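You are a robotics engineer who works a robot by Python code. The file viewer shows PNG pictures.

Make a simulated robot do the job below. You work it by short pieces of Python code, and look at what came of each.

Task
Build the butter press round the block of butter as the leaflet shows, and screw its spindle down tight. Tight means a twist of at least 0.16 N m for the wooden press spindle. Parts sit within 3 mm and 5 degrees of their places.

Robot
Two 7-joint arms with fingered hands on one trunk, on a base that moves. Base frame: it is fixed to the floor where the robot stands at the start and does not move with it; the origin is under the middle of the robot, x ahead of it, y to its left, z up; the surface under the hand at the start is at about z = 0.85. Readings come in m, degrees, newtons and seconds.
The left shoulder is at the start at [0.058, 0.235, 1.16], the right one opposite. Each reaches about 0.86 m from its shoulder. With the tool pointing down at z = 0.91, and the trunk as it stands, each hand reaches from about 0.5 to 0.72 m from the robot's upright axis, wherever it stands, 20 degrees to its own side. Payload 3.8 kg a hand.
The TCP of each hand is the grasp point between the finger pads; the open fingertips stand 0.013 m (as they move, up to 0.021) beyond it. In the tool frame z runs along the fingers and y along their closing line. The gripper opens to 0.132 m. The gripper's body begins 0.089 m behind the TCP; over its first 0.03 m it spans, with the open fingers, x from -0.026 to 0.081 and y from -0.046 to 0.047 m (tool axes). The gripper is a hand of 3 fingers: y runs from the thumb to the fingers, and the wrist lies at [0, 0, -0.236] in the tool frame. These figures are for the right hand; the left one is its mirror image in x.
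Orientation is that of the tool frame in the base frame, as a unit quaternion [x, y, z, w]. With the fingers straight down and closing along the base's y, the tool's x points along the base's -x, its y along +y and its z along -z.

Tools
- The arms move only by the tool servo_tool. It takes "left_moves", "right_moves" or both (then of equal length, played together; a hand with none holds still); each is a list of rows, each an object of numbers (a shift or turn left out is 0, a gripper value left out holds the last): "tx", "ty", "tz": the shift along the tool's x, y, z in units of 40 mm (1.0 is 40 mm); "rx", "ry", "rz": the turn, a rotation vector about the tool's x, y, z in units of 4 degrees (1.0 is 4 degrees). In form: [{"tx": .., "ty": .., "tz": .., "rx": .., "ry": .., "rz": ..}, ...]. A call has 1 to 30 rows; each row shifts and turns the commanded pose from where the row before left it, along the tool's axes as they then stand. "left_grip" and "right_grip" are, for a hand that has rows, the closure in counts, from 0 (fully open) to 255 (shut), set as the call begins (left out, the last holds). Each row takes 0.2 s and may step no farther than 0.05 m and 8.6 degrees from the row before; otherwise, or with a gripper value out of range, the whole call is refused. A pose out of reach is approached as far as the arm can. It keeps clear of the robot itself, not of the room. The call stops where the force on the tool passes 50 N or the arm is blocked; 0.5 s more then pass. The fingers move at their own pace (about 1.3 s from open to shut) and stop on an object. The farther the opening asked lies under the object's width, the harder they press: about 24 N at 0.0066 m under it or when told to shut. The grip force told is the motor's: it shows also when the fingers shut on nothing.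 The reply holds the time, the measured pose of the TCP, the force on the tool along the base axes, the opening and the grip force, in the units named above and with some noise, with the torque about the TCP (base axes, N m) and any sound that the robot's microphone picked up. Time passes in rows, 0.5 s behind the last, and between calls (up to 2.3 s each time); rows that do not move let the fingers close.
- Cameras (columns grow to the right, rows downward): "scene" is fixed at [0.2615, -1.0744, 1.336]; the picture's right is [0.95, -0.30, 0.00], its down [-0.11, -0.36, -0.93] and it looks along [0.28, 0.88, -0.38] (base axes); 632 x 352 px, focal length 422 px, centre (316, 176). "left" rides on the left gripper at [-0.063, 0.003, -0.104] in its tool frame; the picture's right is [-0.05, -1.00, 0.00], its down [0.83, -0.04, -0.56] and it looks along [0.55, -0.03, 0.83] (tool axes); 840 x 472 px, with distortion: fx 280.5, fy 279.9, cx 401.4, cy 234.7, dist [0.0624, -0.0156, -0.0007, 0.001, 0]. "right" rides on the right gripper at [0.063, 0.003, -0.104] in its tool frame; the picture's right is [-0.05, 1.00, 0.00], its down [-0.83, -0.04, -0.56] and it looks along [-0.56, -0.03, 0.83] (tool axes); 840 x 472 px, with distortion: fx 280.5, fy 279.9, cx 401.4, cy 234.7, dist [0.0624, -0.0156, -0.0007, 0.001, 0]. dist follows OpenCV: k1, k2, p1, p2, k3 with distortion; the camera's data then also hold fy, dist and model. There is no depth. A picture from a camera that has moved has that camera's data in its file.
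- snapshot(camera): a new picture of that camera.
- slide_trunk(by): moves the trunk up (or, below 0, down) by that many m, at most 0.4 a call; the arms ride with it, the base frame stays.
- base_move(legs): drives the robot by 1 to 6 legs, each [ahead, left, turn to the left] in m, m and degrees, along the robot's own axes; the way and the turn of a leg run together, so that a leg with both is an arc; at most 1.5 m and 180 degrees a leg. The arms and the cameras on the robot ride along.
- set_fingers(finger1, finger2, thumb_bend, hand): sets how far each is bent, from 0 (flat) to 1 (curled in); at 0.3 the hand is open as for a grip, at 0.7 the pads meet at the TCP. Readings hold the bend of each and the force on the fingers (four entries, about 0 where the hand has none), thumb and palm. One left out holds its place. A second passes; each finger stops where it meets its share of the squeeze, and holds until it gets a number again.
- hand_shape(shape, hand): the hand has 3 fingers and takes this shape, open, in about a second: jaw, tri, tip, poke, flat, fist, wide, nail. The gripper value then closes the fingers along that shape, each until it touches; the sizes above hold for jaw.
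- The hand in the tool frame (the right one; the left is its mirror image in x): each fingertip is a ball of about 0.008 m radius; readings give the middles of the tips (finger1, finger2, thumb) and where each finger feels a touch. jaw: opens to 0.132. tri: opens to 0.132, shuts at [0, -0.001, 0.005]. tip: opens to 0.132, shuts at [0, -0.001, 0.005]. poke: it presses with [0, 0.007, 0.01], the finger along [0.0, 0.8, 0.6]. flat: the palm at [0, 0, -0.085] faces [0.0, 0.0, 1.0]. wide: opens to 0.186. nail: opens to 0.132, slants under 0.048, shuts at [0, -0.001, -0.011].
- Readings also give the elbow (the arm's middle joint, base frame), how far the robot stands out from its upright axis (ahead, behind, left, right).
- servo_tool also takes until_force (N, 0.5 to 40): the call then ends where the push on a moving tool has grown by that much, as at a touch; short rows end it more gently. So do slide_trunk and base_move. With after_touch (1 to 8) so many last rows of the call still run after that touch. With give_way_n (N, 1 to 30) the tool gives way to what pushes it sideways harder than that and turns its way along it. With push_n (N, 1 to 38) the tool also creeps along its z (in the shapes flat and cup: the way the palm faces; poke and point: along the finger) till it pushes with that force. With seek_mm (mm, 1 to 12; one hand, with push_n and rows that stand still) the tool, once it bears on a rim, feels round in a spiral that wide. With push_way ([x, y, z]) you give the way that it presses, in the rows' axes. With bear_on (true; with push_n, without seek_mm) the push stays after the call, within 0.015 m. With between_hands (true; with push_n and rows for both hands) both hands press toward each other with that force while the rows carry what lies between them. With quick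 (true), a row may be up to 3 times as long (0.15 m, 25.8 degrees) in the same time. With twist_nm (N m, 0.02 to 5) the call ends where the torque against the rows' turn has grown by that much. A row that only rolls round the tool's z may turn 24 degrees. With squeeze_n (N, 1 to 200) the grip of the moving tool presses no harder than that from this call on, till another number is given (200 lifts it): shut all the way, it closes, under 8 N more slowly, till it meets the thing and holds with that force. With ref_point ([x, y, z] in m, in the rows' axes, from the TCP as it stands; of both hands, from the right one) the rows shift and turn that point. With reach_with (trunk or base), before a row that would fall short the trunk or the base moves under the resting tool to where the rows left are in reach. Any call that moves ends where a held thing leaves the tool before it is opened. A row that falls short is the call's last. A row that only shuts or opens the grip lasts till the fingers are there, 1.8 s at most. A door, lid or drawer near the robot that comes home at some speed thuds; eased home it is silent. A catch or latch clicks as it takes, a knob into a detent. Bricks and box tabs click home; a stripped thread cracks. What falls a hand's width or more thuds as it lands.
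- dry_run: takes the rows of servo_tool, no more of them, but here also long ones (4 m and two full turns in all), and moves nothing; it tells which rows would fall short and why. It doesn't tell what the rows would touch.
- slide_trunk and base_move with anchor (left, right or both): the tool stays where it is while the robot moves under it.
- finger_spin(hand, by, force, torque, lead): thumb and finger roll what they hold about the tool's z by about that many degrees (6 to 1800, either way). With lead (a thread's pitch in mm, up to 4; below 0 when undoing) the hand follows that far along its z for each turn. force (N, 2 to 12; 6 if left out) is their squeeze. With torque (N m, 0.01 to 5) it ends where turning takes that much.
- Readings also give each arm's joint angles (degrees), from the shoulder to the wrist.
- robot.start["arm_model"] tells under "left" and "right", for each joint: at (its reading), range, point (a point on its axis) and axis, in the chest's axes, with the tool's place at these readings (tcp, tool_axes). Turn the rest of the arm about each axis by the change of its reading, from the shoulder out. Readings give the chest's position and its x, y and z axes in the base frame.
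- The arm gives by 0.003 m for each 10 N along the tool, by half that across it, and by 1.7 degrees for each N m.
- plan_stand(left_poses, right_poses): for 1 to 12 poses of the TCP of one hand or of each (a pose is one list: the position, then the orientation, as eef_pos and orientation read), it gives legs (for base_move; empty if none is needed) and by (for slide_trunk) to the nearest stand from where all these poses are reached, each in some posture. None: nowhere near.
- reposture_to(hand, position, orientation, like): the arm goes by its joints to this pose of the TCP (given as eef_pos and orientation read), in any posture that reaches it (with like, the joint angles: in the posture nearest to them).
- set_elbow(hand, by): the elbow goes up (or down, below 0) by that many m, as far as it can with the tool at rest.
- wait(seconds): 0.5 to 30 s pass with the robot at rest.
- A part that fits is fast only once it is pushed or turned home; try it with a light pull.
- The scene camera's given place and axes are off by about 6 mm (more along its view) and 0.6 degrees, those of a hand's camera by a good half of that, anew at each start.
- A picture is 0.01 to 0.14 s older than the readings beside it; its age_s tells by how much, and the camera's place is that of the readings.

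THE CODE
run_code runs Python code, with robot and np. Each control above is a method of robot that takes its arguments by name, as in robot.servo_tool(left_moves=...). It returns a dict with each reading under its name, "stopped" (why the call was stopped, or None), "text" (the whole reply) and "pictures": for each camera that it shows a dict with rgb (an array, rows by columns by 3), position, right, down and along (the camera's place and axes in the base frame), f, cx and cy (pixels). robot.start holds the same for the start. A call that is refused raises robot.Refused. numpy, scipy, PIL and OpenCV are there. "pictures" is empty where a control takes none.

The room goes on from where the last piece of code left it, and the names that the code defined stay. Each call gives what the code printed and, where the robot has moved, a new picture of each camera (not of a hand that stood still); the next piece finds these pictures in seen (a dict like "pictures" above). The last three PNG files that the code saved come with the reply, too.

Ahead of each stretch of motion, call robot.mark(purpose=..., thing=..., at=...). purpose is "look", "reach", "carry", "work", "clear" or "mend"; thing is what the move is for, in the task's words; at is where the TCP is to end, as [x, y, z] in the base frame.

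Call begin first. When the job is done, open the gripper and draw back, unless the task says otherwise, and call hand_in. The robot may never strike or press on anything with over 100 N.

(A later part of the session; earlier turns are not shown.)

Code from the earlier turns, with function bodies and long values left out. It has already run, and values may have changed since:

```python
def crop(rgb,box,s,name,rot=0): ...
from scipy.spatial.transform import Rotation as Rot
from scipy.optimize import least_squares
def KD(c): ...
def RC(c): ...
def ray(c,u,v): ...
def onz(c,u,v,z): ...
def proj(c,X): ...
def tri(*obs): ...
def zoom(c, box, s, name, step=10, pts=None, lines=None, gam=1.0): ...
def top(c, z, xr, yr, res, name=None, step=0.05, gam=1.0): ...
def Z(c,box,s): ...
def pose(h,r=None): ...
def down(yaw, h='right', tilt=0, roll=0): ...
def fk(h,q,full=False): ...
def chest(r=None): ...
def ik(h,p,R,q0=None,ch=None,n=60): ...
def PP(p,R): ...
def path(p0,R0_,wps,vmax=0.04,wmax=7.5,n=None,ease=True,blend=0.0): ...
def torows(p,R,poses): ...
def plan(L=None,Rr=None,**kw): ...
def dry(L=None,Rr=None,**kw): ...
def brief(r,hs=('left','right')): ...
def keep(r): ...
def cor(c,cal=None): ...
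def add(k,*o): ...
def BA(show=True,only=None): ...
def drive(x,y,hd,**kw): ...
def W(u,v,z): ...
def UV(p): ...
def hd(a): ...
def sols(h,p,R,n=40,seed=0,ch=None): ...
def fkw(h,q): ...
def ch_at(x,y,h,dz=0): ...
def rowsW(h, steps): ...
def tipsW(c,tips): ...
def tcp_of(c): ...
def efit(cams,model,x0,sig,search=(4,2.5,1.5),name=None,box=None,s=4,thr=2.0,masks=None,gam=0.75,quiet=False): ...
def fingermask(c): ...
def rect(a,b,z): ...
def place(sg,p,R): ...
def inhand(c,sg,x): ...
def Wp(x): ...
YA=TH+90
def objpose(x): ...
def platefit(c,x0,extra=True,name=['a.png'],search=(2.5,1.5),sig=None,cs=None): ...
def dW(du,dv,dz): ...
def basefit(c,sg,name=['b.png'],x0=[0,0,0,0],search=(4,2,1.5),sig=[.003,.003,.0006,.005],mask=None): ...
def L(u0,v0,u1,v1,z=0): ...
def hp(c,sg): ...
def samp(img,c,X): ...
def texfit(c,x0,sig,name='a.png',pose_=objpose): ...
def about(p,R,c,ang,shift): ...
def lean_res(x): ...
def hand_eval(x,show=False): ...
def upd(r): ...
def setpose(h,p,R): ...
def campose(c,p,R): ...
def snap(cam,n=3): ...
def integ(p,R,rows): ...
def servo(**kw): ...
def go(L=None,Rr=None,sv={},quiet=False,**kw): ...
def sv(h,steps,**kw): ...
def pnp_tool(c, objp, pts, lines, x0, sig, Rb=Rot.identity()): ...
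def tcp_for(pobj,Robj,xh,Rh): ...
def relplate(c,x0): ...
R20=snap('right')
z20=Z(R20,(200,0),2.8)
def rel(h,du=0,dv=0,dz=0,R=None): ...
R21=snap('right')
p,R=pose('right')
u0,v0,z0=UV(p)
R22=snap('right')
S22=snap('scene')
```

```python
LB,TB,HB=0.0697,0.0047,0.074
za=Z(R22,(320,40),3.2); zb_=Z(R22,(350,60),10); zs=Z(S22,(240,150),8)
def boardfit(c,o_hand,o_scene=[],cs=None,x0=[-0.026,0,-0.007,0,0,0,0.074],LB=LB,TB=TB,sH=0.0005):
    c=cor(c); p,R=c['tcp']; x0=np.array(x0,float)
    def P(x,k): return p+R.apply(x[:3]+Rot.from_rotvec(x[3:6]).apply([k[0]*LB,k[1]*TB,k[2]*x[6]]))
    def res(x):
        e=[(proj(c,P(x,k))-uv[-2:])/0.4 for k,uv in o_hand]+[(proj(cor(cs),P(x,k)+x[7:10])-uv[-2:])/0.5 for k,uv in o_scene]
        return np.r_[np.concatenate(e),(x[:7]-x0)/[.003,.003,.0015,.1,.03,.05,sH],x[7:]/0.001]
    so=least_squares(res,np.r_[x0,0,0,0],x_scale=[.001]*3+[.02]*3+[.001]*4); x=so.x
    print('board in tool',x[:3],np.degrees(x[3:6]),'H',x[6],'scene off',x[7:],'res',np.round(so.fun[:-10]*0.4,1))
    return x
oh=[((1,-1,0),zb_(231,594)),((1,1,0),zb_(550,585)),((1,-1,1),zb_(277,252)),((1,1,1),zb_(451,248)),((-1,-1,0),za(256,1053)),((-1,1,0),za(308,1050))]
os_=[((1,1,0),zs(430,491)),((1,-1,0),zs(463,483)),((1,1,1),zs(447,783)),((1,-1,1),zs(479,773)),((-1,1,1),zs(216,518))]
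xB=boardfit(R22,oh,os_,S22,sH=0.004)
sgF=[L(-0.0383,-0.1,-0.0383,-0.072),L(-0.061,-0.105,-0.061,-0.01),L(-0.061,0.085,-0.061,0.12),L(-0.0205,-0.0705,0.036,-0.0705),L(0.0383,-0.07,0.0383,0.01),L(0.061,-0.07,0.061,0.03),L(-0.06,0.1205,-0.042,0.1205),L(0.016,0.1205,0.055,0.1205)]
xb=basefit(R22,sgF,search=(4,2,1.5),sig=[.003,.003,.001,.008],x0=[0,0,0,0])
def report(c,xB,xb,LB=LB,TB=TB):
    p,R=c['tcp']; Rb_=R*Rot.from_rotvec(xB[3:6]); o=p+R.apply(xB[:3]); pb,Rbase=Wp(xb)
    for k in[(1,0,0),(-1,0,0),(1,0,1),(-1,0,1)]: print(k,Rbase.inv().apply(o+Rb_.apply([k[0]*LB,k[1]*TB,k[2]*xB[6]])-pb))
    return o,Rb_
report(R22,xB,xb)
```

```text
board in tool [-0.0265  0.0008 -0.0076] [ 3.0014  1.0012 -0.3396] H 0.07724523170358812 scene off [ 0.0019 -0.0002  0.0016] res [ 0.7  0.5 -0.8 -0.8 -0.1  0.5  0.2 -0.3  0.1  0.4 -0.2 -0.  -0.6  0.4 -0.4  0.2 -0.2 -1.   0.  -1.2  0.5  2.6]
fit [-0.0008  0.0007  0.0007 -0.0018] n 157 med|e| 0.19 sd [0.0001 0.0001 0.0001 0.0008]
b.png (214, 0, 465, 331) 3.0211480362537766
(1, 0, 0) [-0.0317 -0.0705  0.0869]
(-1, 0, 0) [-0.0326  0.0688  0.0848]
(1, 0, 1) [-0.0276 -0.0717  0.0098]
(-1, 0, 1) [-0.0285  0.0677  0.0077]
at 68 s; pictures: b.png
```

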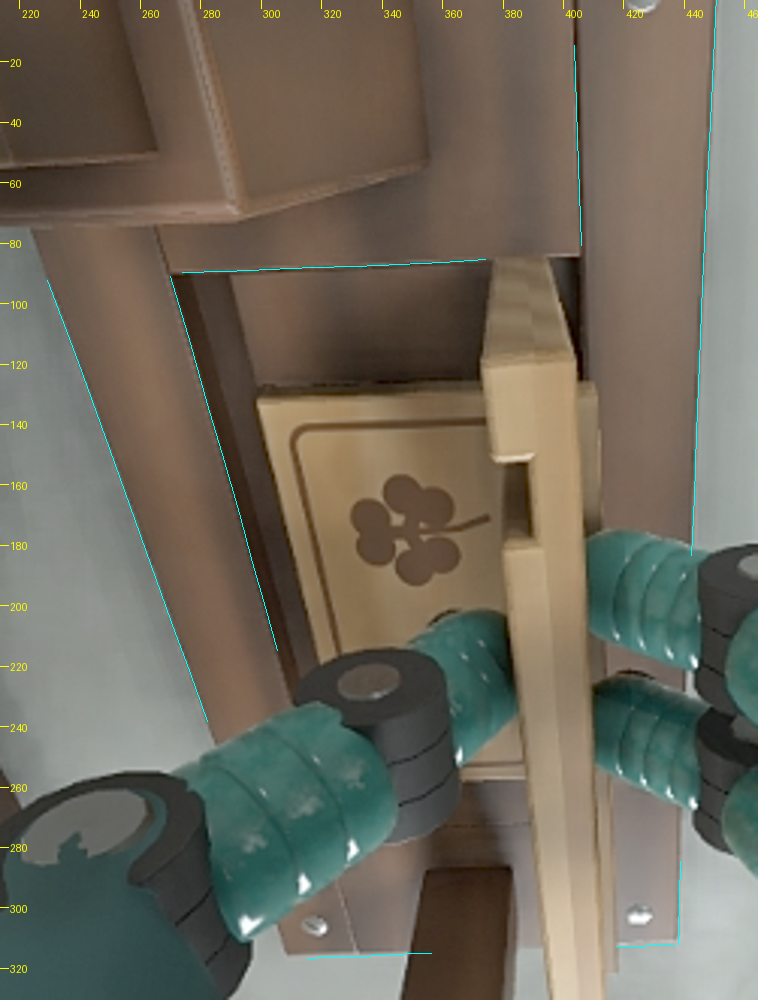

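```python
def delta_to(h,c,o,Ro,o_t,R_t):
    # world move that takes the held thing from (o,Ro), as seen in picture c, to (o_t,R_t); applied to the commanded pose
    p,R=c['tcp']; D=R_t*Ro.inv(); p_new=o_t+D.apply(p-o); pc,Rc=pose(h); return pc+(p_new-p),D*Rc
o,Ro=report(R22,xB,xb); pb,Rbase=Wp(xb)
tgt=delta_to('right',R22,o,Ro,pb+Rbase.apply([-0.0334,0,0.0065+xB[6]]),Rot.from_euler('z',xb[3])*down(YA))
r=go(Rr=[tgt],n=3)
R23=snap('right')
zoom(cor(R23),(350,50,450,160),9,'a.png',gam=0.6,step=10)
zoom(cor(R23),(370,280,470,390),9,'c.png',gam=0.7,step=10)
xb=basefit(R23,sgF,search=(4,2,1.5),sig=[.003,.003,.001,.008],x0=xb)
```

```text
(1, 0, 0) [-0.0317 -0.0705  0.0869]
(-1, 0, 0) [-0.0326  0.0688  0.0848]
(1, 0, 1) [-0.0276 -0.0717  0.0098]
(-1, 0, 1) [-0.0285  0.0677  0.0077]
t 69.3 stopped: None | base [0.0882, -0.3126, 12.0] trunk [-0.445, 0.037]
  right [0.4279, -0.3323, 0.9503] yaw/tilt/roll [101.1   1.1   3. ] F [-0.3, -0.7, -1.3] M [-0.04, 0.01, -0.03] open 0.0048 grip 15.9 q [97.3, 54.7, -67.2, 129.3, -82.6, 89.9, 96.7]
  > right joints allow a turn about the tool's z of: [70.0, -270.0]
  snap right UV [-0.0348 -0.0256  0.9499] xyz [ 0.4285 -0.3318  0.9499] ytr [101.17   1.18   3.  ] cam-read [1.8 1.6 0.6] cmd-read [ 0.6  0.5 -1.3]
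fit [-0.0014 -0.0001  0.0013 -0.0005] n 156 med|e| 0.19 sd [0.0001 0.0001 0.0001 0.0007]
b.png (193, 0, 452, 333) 3.003003003003003
at 69 s; pictures: scene, right, a.png, c.png, b.png
```

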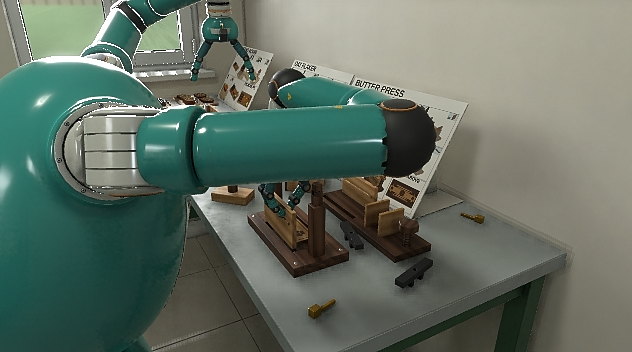

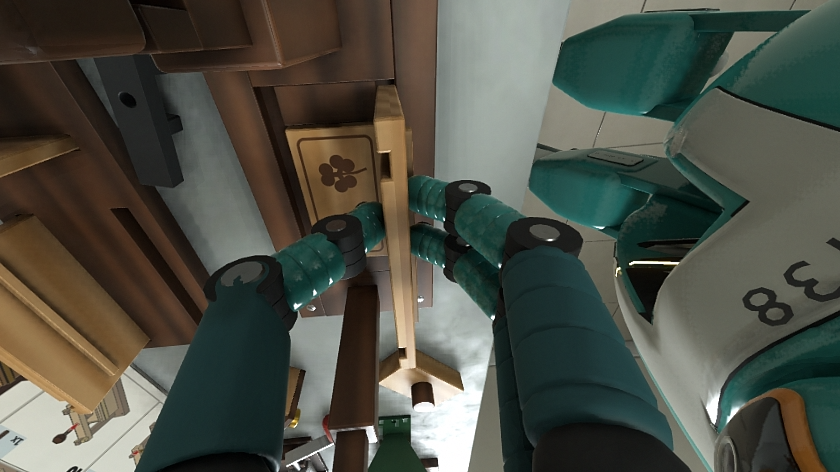

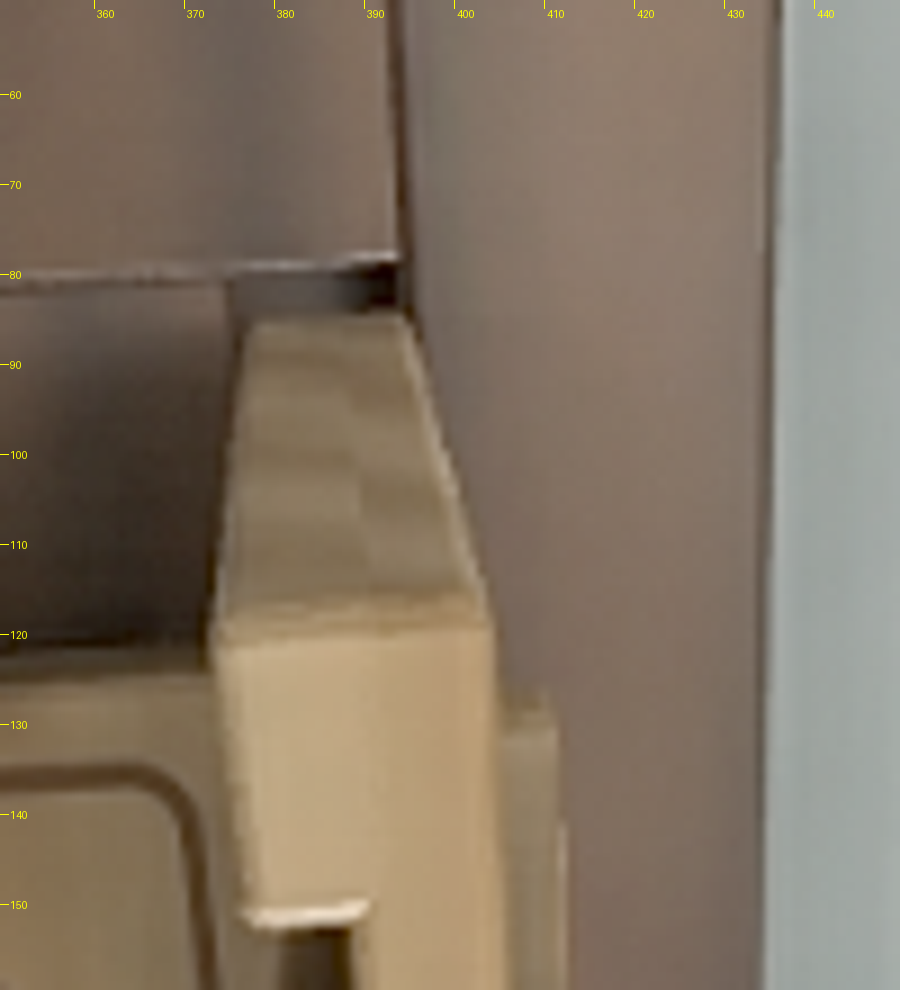

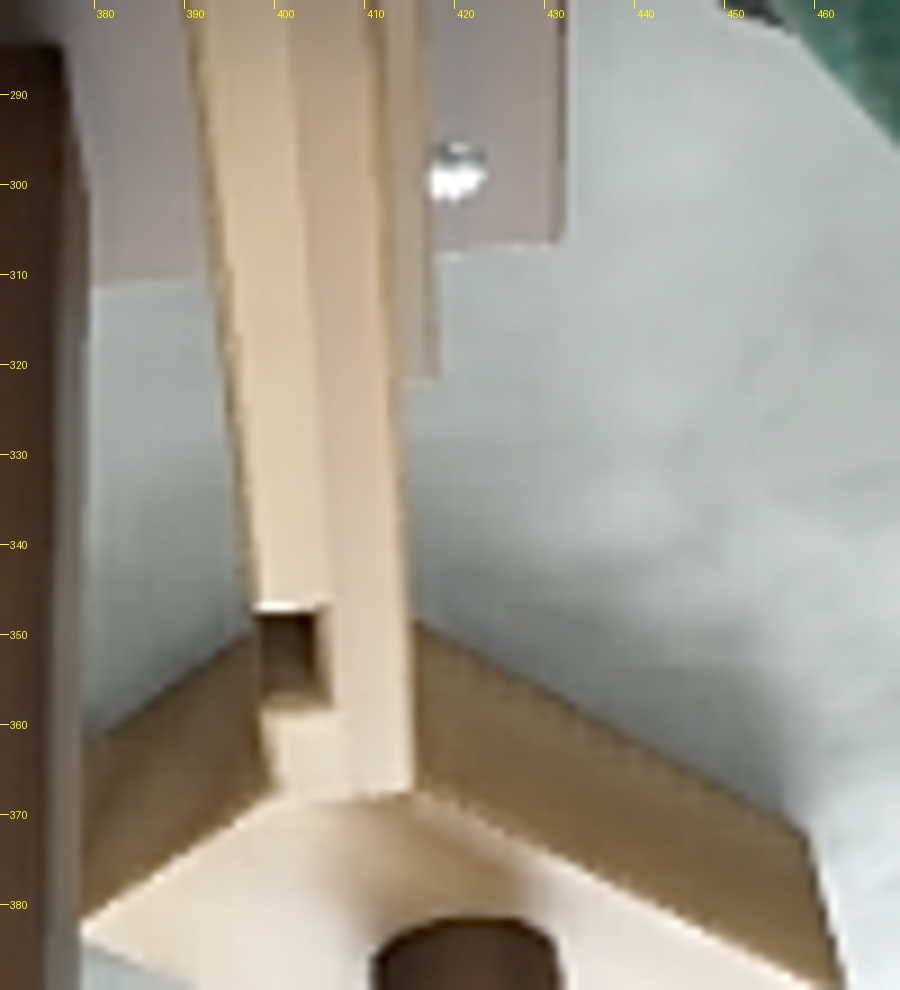

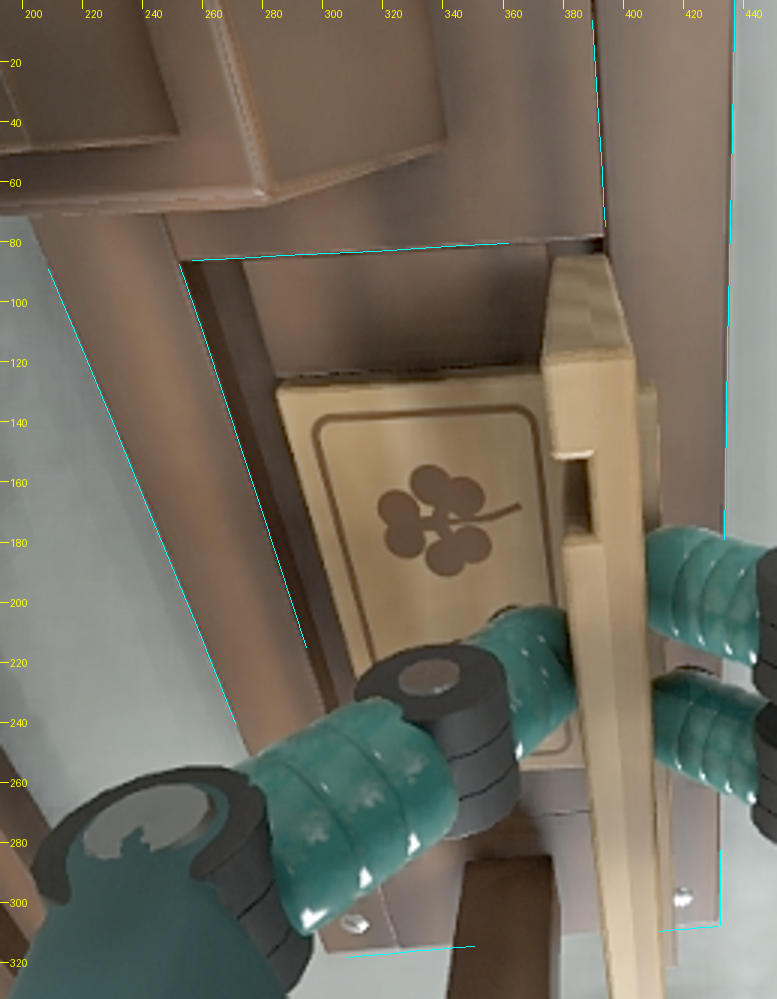

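```python
o,Ro=report(R23,xB,xb); pb,Rbase=Wp(xb)
e=Rbase.inv().apply(o+Ro.apply([0,0,xB[6]])-pb); print(e)
du,dv=-0.0332-e[0],-e[1]
r=sv('right',[dW(du,dv,-0.001)]+[[0,0,-0.002]]*9+[[0,0,-0.001]]*3,until_force=4)
R24=snap('right')
zoom(cor(R24),(350,50,450,160),9,'a.png',gam=0.6,step=10)
```

```text
(1, 0, 0) [-0.0336 -0.0689  0.0845]
(-1, 0, 0) [-0.0335  0.0705  0.085 ]
(1, 0, 1) [-0.0336 -0.0686  0.0073]
(-1, 0, 1) [-0.0335  0.0708  0.0078]
[-0.0335  0.0011  0.0075]
t 71.9 stopped: stopped in row 11 (right hand): the force on the tool changed by as much as was asked; the commanded pose now lies on the row's line, as far along as the tool got | base [0.0882, -0.3126, 12.0] trunk [-0.445, 0.037]
  right [0.428, -0.332, 0.934] yaw/tilt/roll [101.1   1.1   3. ] F [0.1, -0.1, 0.4] M [-0.05, 0.0, -0.02] open 0.0048 grip 16.1 q [95.6, 54.2, -68.5, 129.5, -85.2, 89.0, 96.7]
  > right joints allow a turn about the tool's z of: [70.0, -270.0]
  > stopped in row 11 (right hand): the force on the tool changed by as much as was asked; the commanded pose now lies on the row's line, as far along as the tool got
   UV [-0.0353 -0.0257  0.934 ] tips [[0.0123, 0.0109, 0.0058], [-0.0119, 0.0092, 0.0057], [0.0003, -0.0107, 0.004]] ff [8.3, 8.0, 0.0, 0.0, 16.5, 0.0]
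  snap right UV [-0.0349 -0.0255  0.9336] xyz [ 0.4284 -0.3317  0.9336] ytr [101.17   1.09   2.94] cam-read [ 1.1  1.  -1.3] cmd-read
at 72 s; pictures: scene, right, a.png
```

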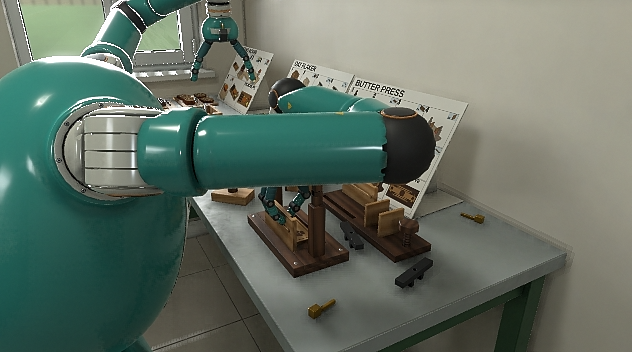

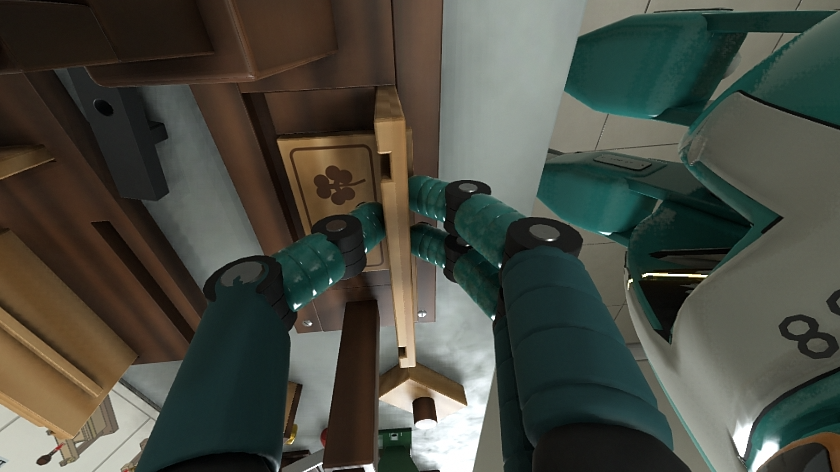

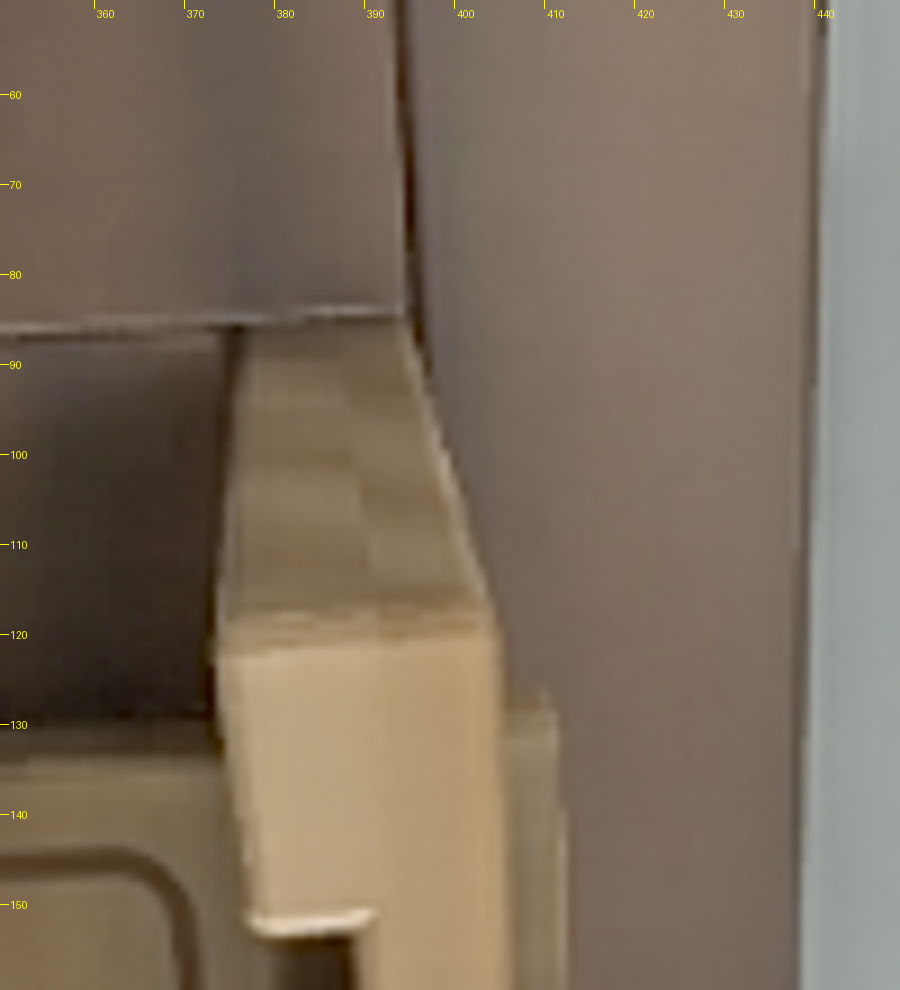

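```python
robot.mark(purpose='clear',thing='first long side',at=W(-0.035,-0.025,0.97).tolist())
r=sv('right',[[0,0,0]],grip=205)
robot.mark(purpose='reach',thing='second long side',at=W(0.2135,0.0445,0.922).tolist())
p,R=pose('right'); u0,v0,z0=UV(p)
wp=[(W(u0,v0,0.962),R),(W(0.01,-0.012,0.985),down(YA)),(W(0.16,0.04,0.98),down(YA)),(W(0.2135,0.0445,0.955),down(YA))]
dry(Rr=wp,blend=1,vmax=0.035)
r=go(Rr=wp,blend=1,vmax=0.035)
R25=snap('right');S25=snap('scene')
zoom(cor(R25),(340,50,470,350),3.6,'a.png',gam=0.8,step=20)
zoom(cor(S25),(240,150,340,275),8,'c.png',gam=0.7,step=10)
```

```text
t 73.0 stopped: None | base [0.0882, -0.3126, 12.0] trunk [-0.445, 0.037]
  right [0.4279, -0.332, 0.9339] yaw/tilt/roll [101.2   1.2   3.1] F [0.5, 0.7, 0.4] M [-0.02, -0.01, 0.03] open 0.0252 grip 0.1 q [95.6, 54.2, -68.5, 129.6, -85.3, 89.0, 96.7]
  > right joints allow a turn about the tool's z of: [70.0, -270.0]
   UV [-0.035  -0.0256  0.9337] tips [[0.0121, 0.021, 0.0056], [-0.012, 0.0203, 0.0053], [0.0002, -0.022, 0.0038]] ff [0.0, 0.0, 0.1, 0.1, 0.0, 0.0]
rows {'right_moves': 10} every row is in reach
right fingertips at the last pose, as now bent (base frame): [[0.64, -0.229, 0.949], [0.636, -0.206, 0.95], [0.68, -0.209, 0.951]]
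right my ik [106.9  29.1 -73.5  61.5 -87.2  91.8  55.3] 0.0
t 75.4 stopped: None | base [0.0882, -0.3126, 11.9] trunk [-0.445, 0.037]
  right [0.6582, -0.2117, 0.9523] yaw/tilt/roll [101.8  -0.1   0.2] F [-0.6, -0.6, -0.4] M [0.02, -0.01, 0.01] open 0.0256 grip 0.0 q [105.7, 28.3, -71.4, 60.4, -89.4, 93.2, 54.6]
  > right joints allow a turn about the tool's z of: [110.0, -220.0]
  snap right UV [0.2141 0.0451 0.9532] xyz [ 0.658  -0.2125  0.9532] ytr [101.77  -0.16   0.22] cam-read [ 0.1 -1.9  0.5] cmd-read [-0.4 -1.   1.9]
at 75 s; pictures: scene, right, a.png, c.png
```

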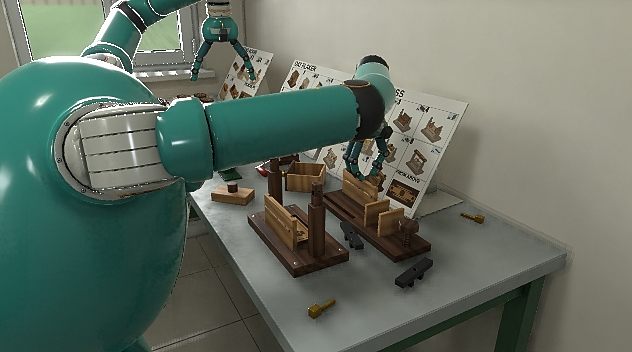

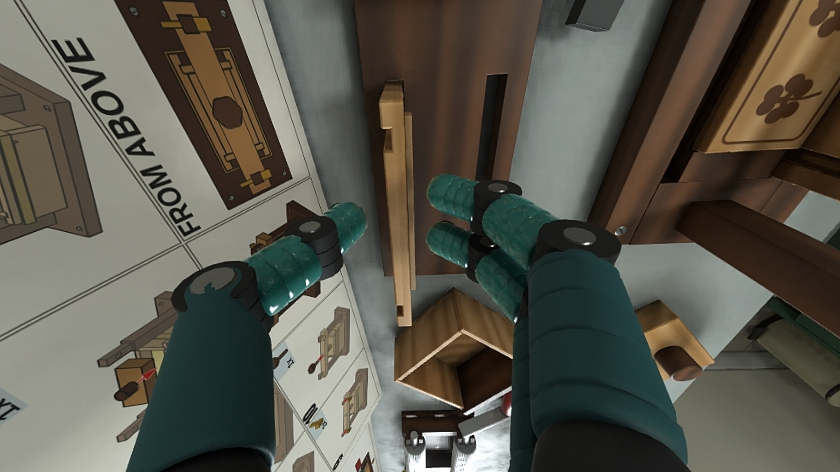

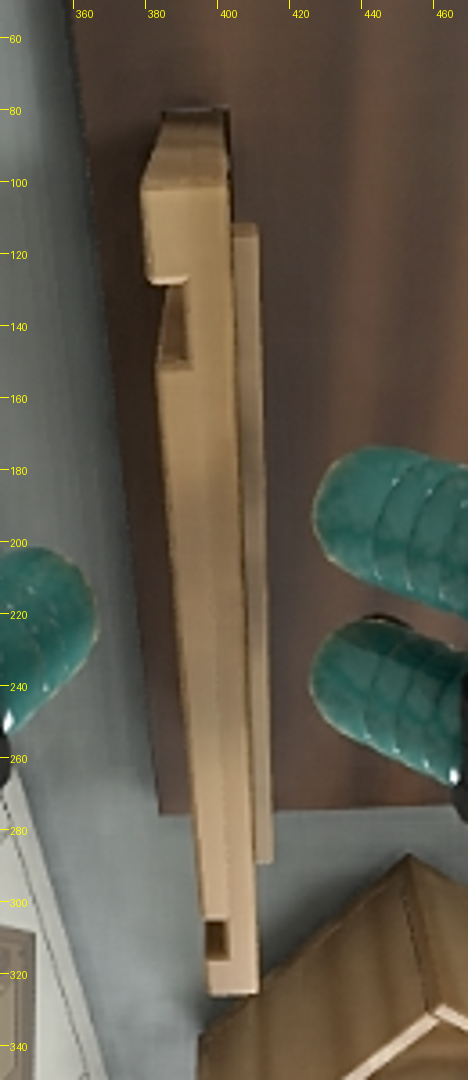

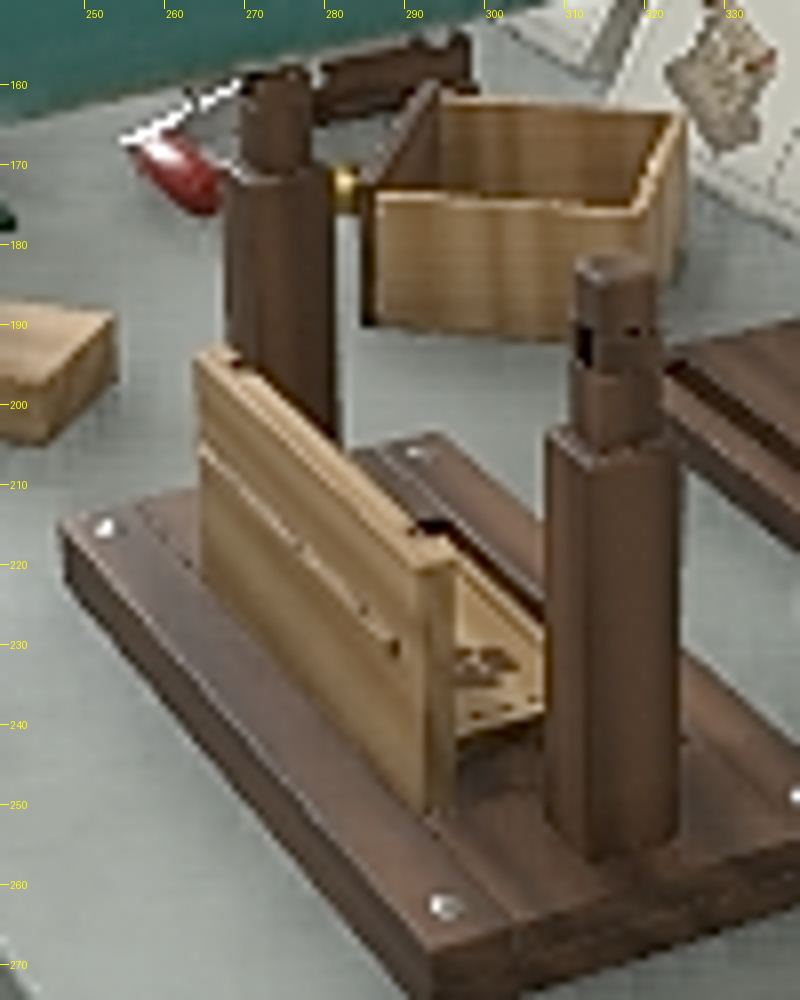

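```python
z=Z(R25,(340,50),3.6)
cs=np.array([UV(onz(cor(R25),*z(*xy)[1:],0.929)) for xy in[(141,189),(228,187),(207,997),(259,994)]]); print(cs,cs.mean(0))
t=UV(R25['tcp'][0]); du=cs.mean(0)[0]-t[0]+0.0003; dv=cs.mean(0)[1]-0.0265-t[1]; print(du,dv)
r=go(Rr=[rel('right',du,dv,-0.012,down(YA)),rel('right',du,dv,0.9225-t[2],down(YA))],vmax=0.012,sv=dict(right_grip=217))
r=sv('right',[[0,0,0]],grip=255,squeeze_n=16)
R26=snap('right')
p,R=pose('right'); u0,v0,z0=UV(p)
wp=[(W(u0,v0,z0+0.02),R),(W(0.20,v0,0.975),down(YA+5)),(W(0.15,0.035,1.02),down(YA+45)),(W(0.14,0.026,1.02),down(YA+110)),(W(0.10,0.026,0.99),down(YA+172)),(W(0.07,0.026,0.966),down(YA+180)),(W(0.035,0.026,0.956),down(YA+180))]
dry(Rr=wp,blend=1,vmax=0.025,wmax=8.2)
```

```text
[[0.219  0.002  0.929 ]
 [0.2092 0.0023 0.929 ]
 [0.2191 0.142  0.929 ]
 [0.2093 0.1416 0.929 ]] [0.2141 0.072  0.929 ]
0.0003636097709490468 0.000402473107452804
t 76.6 stopped: None | base [0.0882, -0.3126, 12.0] trunk [-0.445, 0.037]
  right [0.6575, -0.2129, 0.9238] yaw/tilt/roll [101.6  -0.1   0.1] F [0.7, 0.1, -0.4] M [0.0, 0.0, 0.01] open 0.0193 grip 0.0 q [103.2, 27.8, -72.5, 61.0, -90.8, 90.5, 54.9]
  > right joints allow a turn about the tool's z of: [110.0, -220.0]
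t 77.7 stopped: None | base [0.0882, -0.3126, 12.0] trunk [-0.445, 0.037]
  right [0.6577, -0.2133, 0.9236] yaw/tilt/roll [101.6  -0.2   0.1] F [-0.6, -0.4, 0.0] M [0.01, 0.04, 0.02] open 0.0057 grip 16.0 q [103.2, 27.8, -72.5, 61.0, -90.8, 90.5, 54.9]
  > right joints allow a turn about the tool's z of: [110.0, -220.0]
   UV [0.2138 0.0449 0.9236] tips [[0.0126, 0.0096, 0.0049], [-0.0122, 0.0099, 0.0048], [-0.0004, -0.0116, 0.0039]] ff [5.4, 7.2, 0.0, 0.0, 12.5, 0.1]
  snap right UV [0.2139 0.0447 0.9234] xyz [ 0.658  -0.2129  0.9234] ytr [101.66  -0.14   0.09] cam-read [ 1.2  0.7 -0.9] cmd-read [0.1 0.6 0. ]
rows {'right_moves': 27} every row is in reach
right fingertips at the last pose, as now bent (base frame): [[0.494, -0.254, 0.951], [0.499, -0.277, 0.951], [0.475, -0.27, 0.952]]
right my ik [ 99.2  43.1 -66.  112.  -87.5  95.2 -89.7] 0.0002
at 78 s; pictures: scene, right
```

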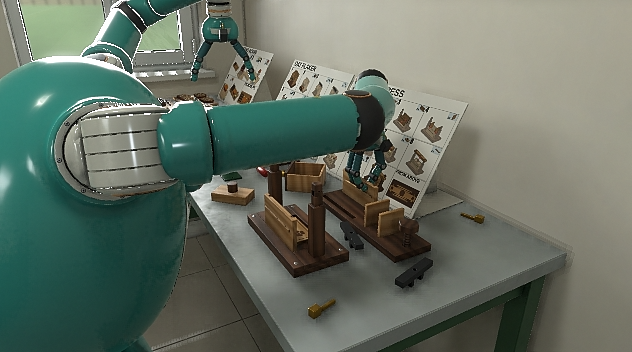

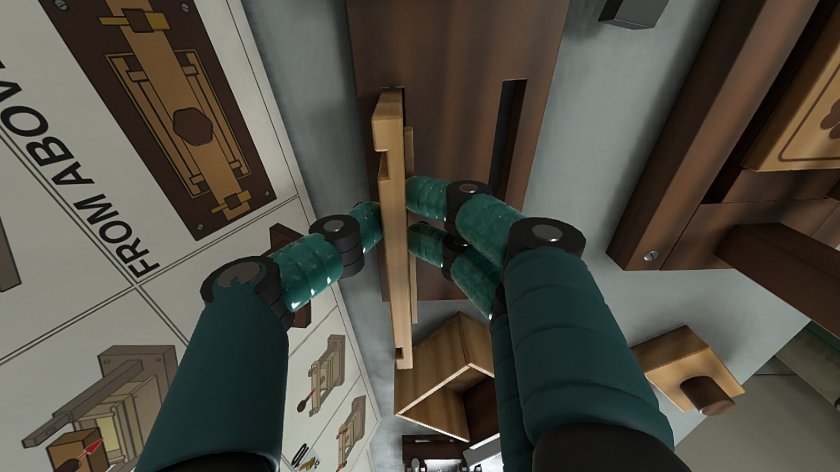

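```python
robot.mark(purpose='carry',thing='second long side',at=W(0.035,0.026,0.935).tolist())
wp[-1]=(W(0.035,0.026,0.953),down(YA+180,tilt=1,roll=2.5))
r=go(Rr=wp,blend=1,vmax=0.025,wmax=8.2)
R27=snap('right');S27=snap('scene')
zoom(cor(R27),(350,50,450,160),9,'a.png',gam=0.6,step=10)
zoom(cor(R27),(370,280,470,390),9,'c.png',gam=0.7,step=10)
sgB=[L(0.0383,0.1,0.0383,0.072),L(0.061,0.105,0.061,0.01),L(0.061,-0.085,0.061,-0.12),L(0.0205,0.0705,-0.025,0.0705),L(0.06,-0.1205,0.042,-0.1205),L(-0.0383,0.075,-0.0383,0.09)]
xb=basefit(R27,sgB,search=(5,2,1.5),sig=[.003,.003,.001,.008],x0=[0,0,0,0])
```

```text
t 83.5 stopped: None | base [0.0882, -0.3126, 12.0] trunk [-0.445, 0.037]
  right [0.4854, -0.2674, 0.9536] yaw/tilt/roll [-78.3   1.1   2.5] F [0.0, 0.1, -0.8] M [0.0, -0.02, 0.0] open 0.0062 grip 15.8 q [98.0, 42.3, -65.4, 113.7, -91.0, 96.9, -87.9]
  > right joints allow a turn about the tool's z of: [260.0, -80.0]
  snap right UV [0.0343 0.0259 0.9533] xyz [ 0.4858 -0.2675  0.9533] ytr [-78.32   1.05   2.56] cam-read [ 0.3 -0.6 -0.5] cmd-read [ 0.7  0.1 -0.4]
fit [ 0.0002 -0.0009  0.0002 -0.0038] n 90 med|e| 0.18 sd [0.0001 0.0001 0.0003 0.0009]
b.png (228, 0, 452, 322) 3.1055900621118013
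at 83 s; pictures: scene, right, a.png, c.png, b.png
```

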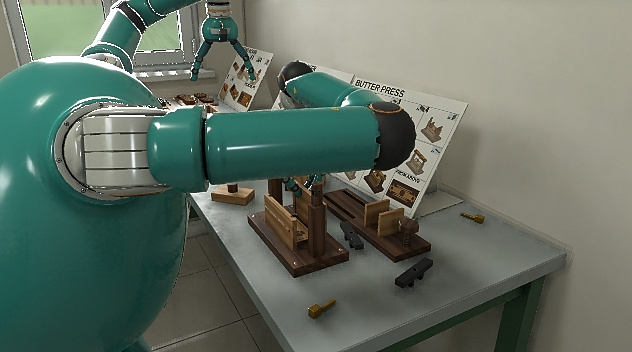

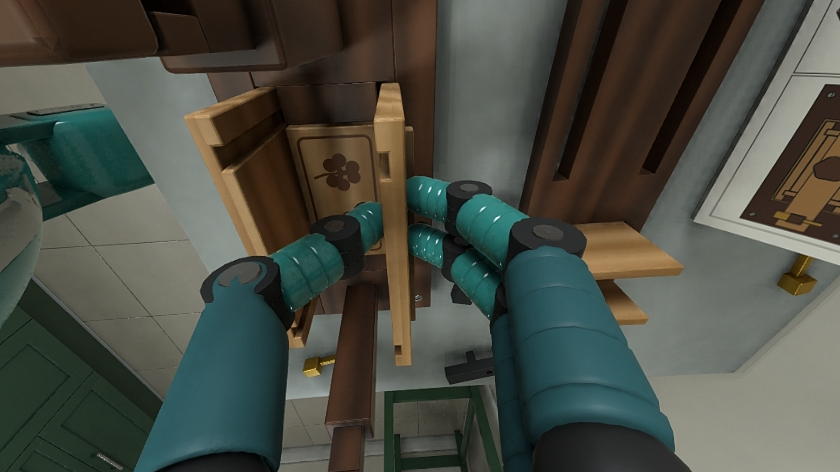

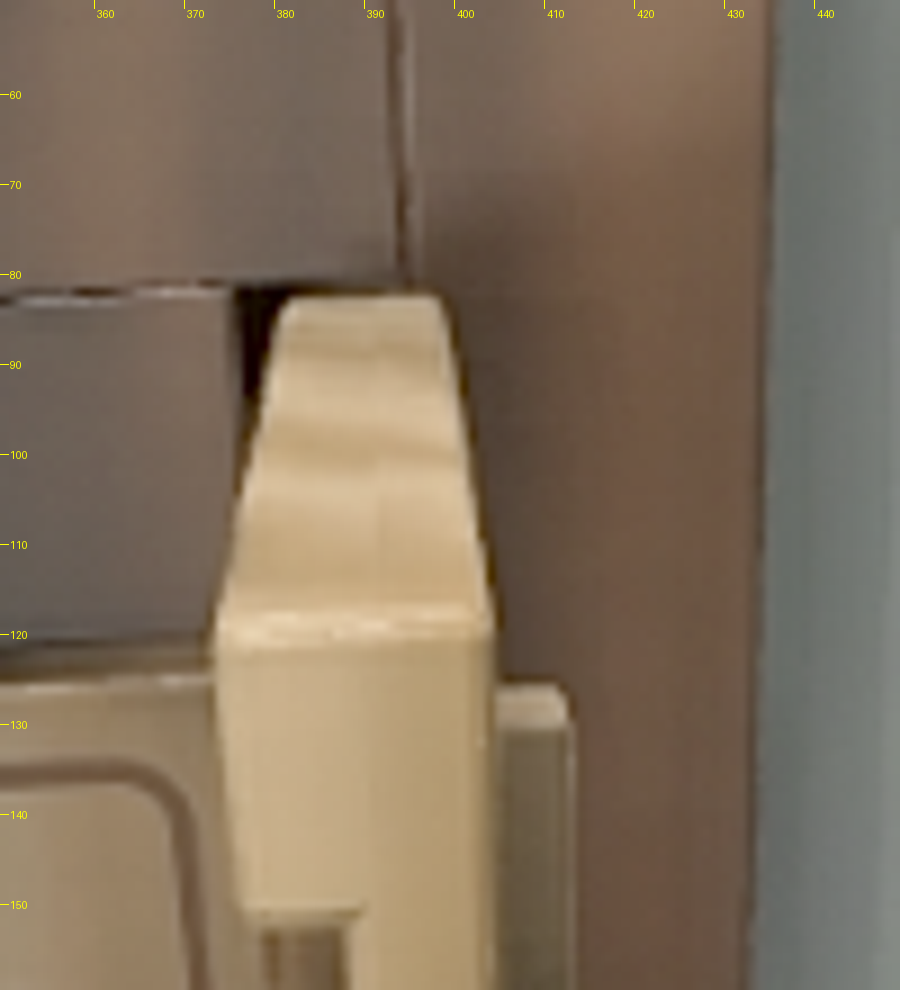

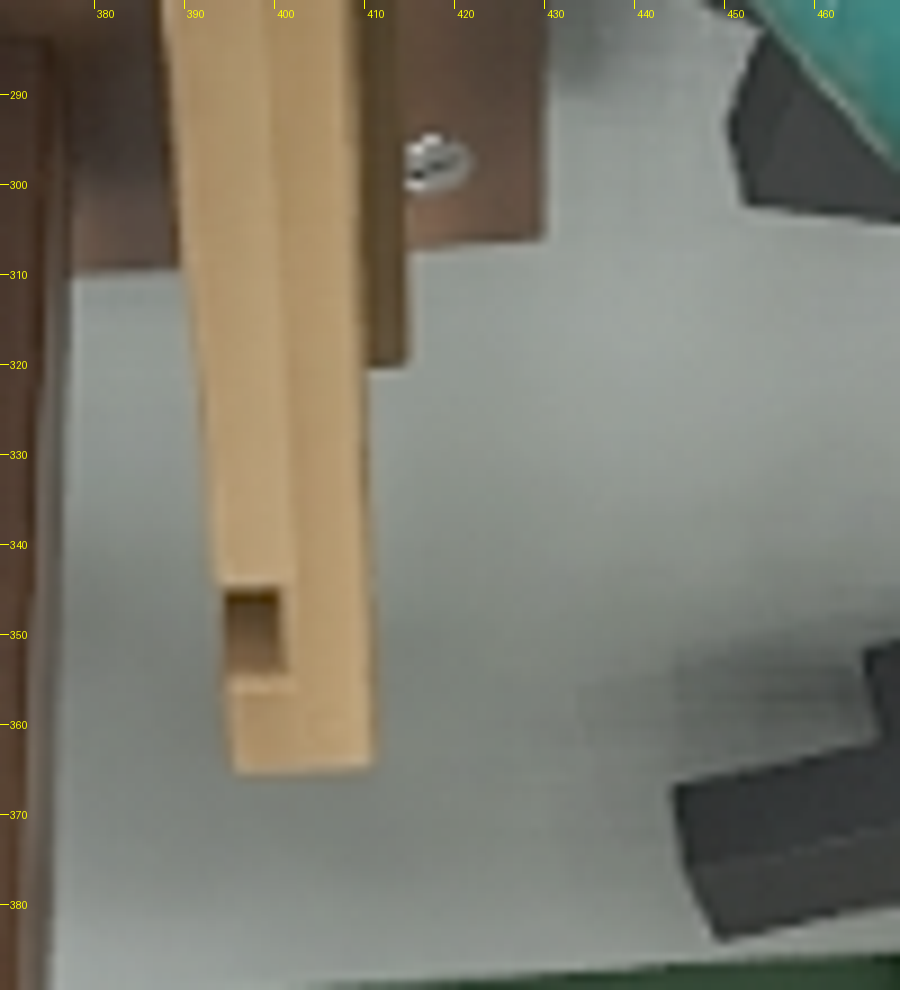

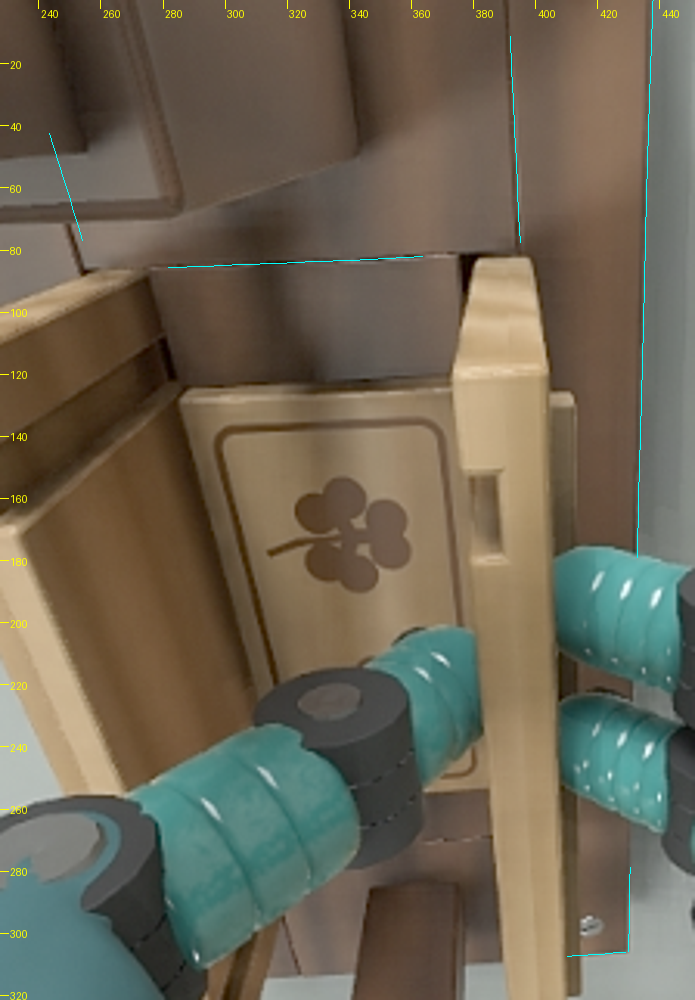

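```python
za=Z(R27,(350,50),9); zc_=Z(R27,(370,280),9)
oh=[((1,-1,0),za(213,628)),((1,1,0),za(496,622)),((1,-1,1),za(281,297)),((1,1,1),za(442,294)),((-1,-1,0),zc_(233,775)),((-1,1,0),zc_(376,768))]
xB=boardfit(R27,oh,x0=[-0.0265,0,-0.0065,0,0,0,0.0765])
o,Ro=report(R27,xB,xb); pb,Rbase=Wp(xb)
tgt=delta_to('right',R27,o,Ro,pb+Rbase.apply([0.0333,0,0.0065+xB[6]]),Rot.from_euler('z',xb[3])*down(YA+180))
r=go(Rr=[tgt],n=2)
R28=snap('right')
zoom(cor(R28),(350,50,450,160),9,'a.png',gam=0.6,step=10)
xb=basefit(R28,sgB[:-1],search=(3,2,1.5),sig=[.003,.003,.001,.008],x0=xb,name=None)
o,Ro=report(R28,xB,xb)
```

```text
board in tool [-0.0266 -0.0004 -0.0067] [1.5906 1.8962 0.728 ] H 0.07646262895663426 scene off [0. 0. 0.] res [ 0.5  0.3 -0.5 -0.3  0.   0.2  0.  -0.3 -0.   0.  -0.1  0.1]
(1, 0, 0) [0.0338 0.0701 0.0894]
(-1, 0, 0) [ 0.0329 -0.0693  0.0873]
(1, 0, 1) [0.0351 0.0713 0.013 ]
(-1, 0, 1) [ 0.0342 -0.0681  0.0109]
t 84.3 stopped: None | base [0.0882, -0.3126, 12.0] trunk [-0.445, 0.037]
  right [0.4853, -0.268, 0.9484] yaw/tilt/roll [-78.3   1.9   2. ] F [-0.8, -0.4, -1.3] M [0.06, 0.0, -0.01] open 0.0062 grip 15.7 q [97.9, 41.6, -66.1, 113.0, -91.0, 97.2, -88.2]
  > right joints allow a turn about the tool's z of: [260.0, -80.0]
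  snap right UV [0.0338 0.0253 0.9481] xyz [ 0.4854 -0.2681  0.9481] ytr [-78.27   1.96   2.01] cam-read [-0.3 -0.6 -0.2] cmd-read [ 0.4  0.1 -0.7]
fit [-0.0001 -0.001   0.0003 -0.0028] n 89 med|e| 0.22 sd [0.0001 0.0001 0.0003 0.0009]
(1, 0, 0) [0.0337 0.0698 0.0834]
(-1, 0, 0) [ 0.0328 -0.0696  0.0835]
(1, 0, 1) [0.0343 0.0697 0.0069]
(-1, 0, 1) [ 0.0334 -0.0697  0.007 ]
at 84 s; pictures: scene, right, a.png
```

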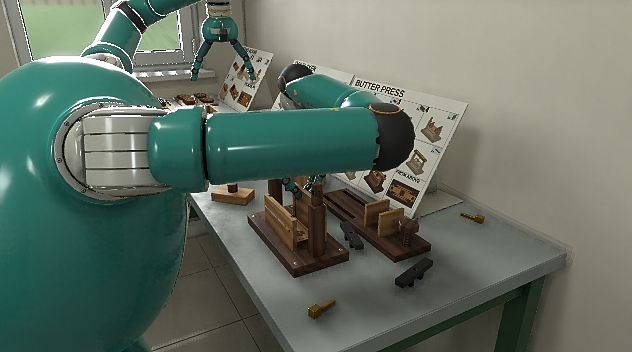

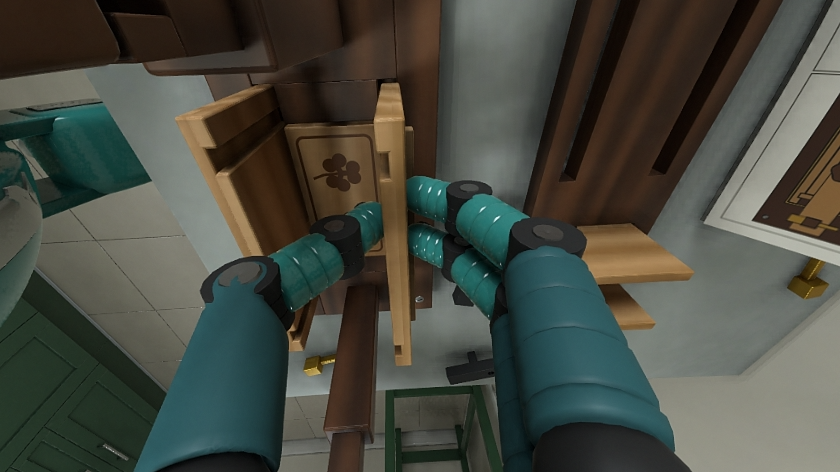

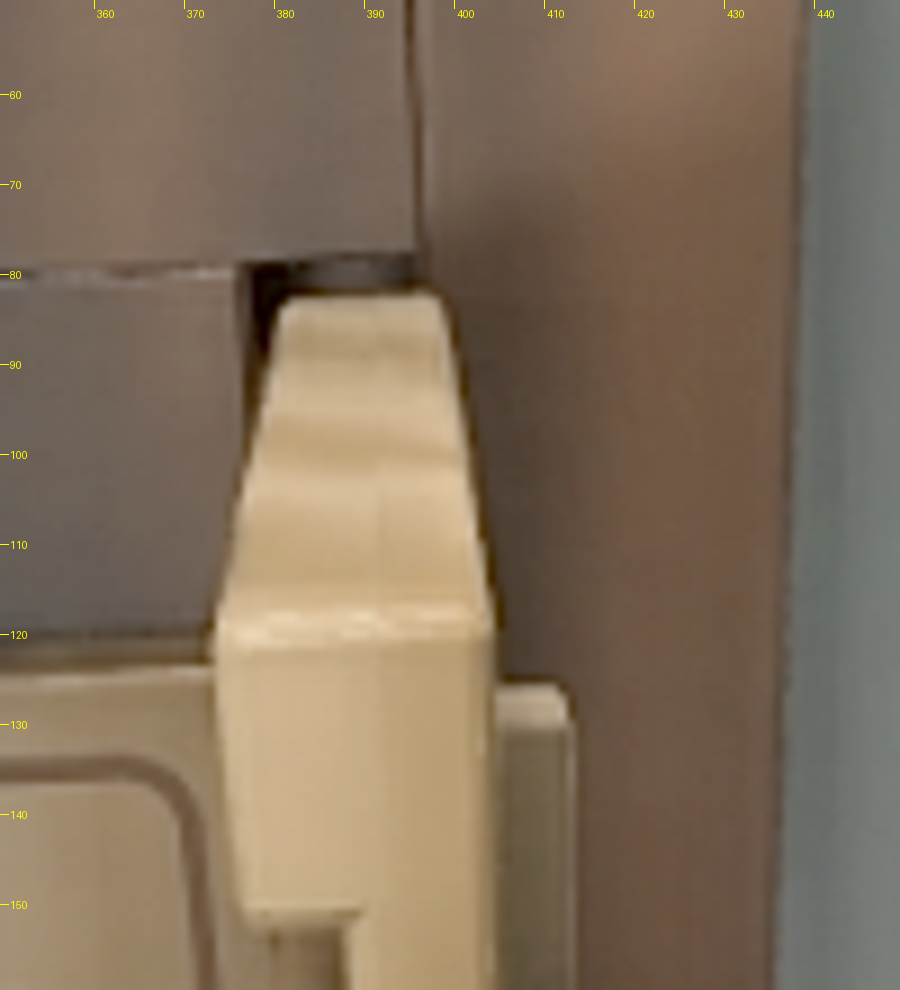

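```python
p,R=pose('right'); p1,R1_=about(p,R,W(0.0338,0,p[2]),0.45,dW(-0.0013,0,-0.0015))
ps=[(p1,R1_)]+[(p1+[0,0,-s],R1_) for s in np.r_[np.arange(0.002,0.0161,0.002),0.017,0.018,0.019]]
r=servo(right_moves=torows(p,R,ps),until_force=4); brief(r,['right'])
R29=snap('right')
zoom(cor(R29),(350,50,450,160),9,'a.png',gam=0.6,step=10)
```

```text
t 86.6 stopped: stopped in row 9 (right hand): the force on the tool changed by as much as was asked; the commanded pose now lies on the row's line, as far along as the tool got | base [0.0882, -0.3126, 12.0] trunk [-0.445, 0.037]
  right [0.4843, -0.268, 0.9342] yaw/tilt/roll [-77.8   1.6   1.5] F [0.4, -0.8, 0.5] M [0.0, 0.0, -0.04] open 0.0069 grip 15.5 q [96.5, 41.4, -66.8, 113.0, -92.3, 96.2, -88.9]
  > right joints allow a turn about the tool's z of: [260.0, -80.0]
  > stopped in row 9 (right hand): the force on the tool changed by as much as was asked; the commanded pose now lies on the row's line, as far along as the tool got
  snap right UV [0.0328 0.0259 0.9345] xyz [ 0.4843 -0.2678  0.9345] ytr [-77.79   1.59   1.59] cam-read [-0.   0.6  0.8] cmd-read
at 87 s; pictures: scene, right, a.png
```

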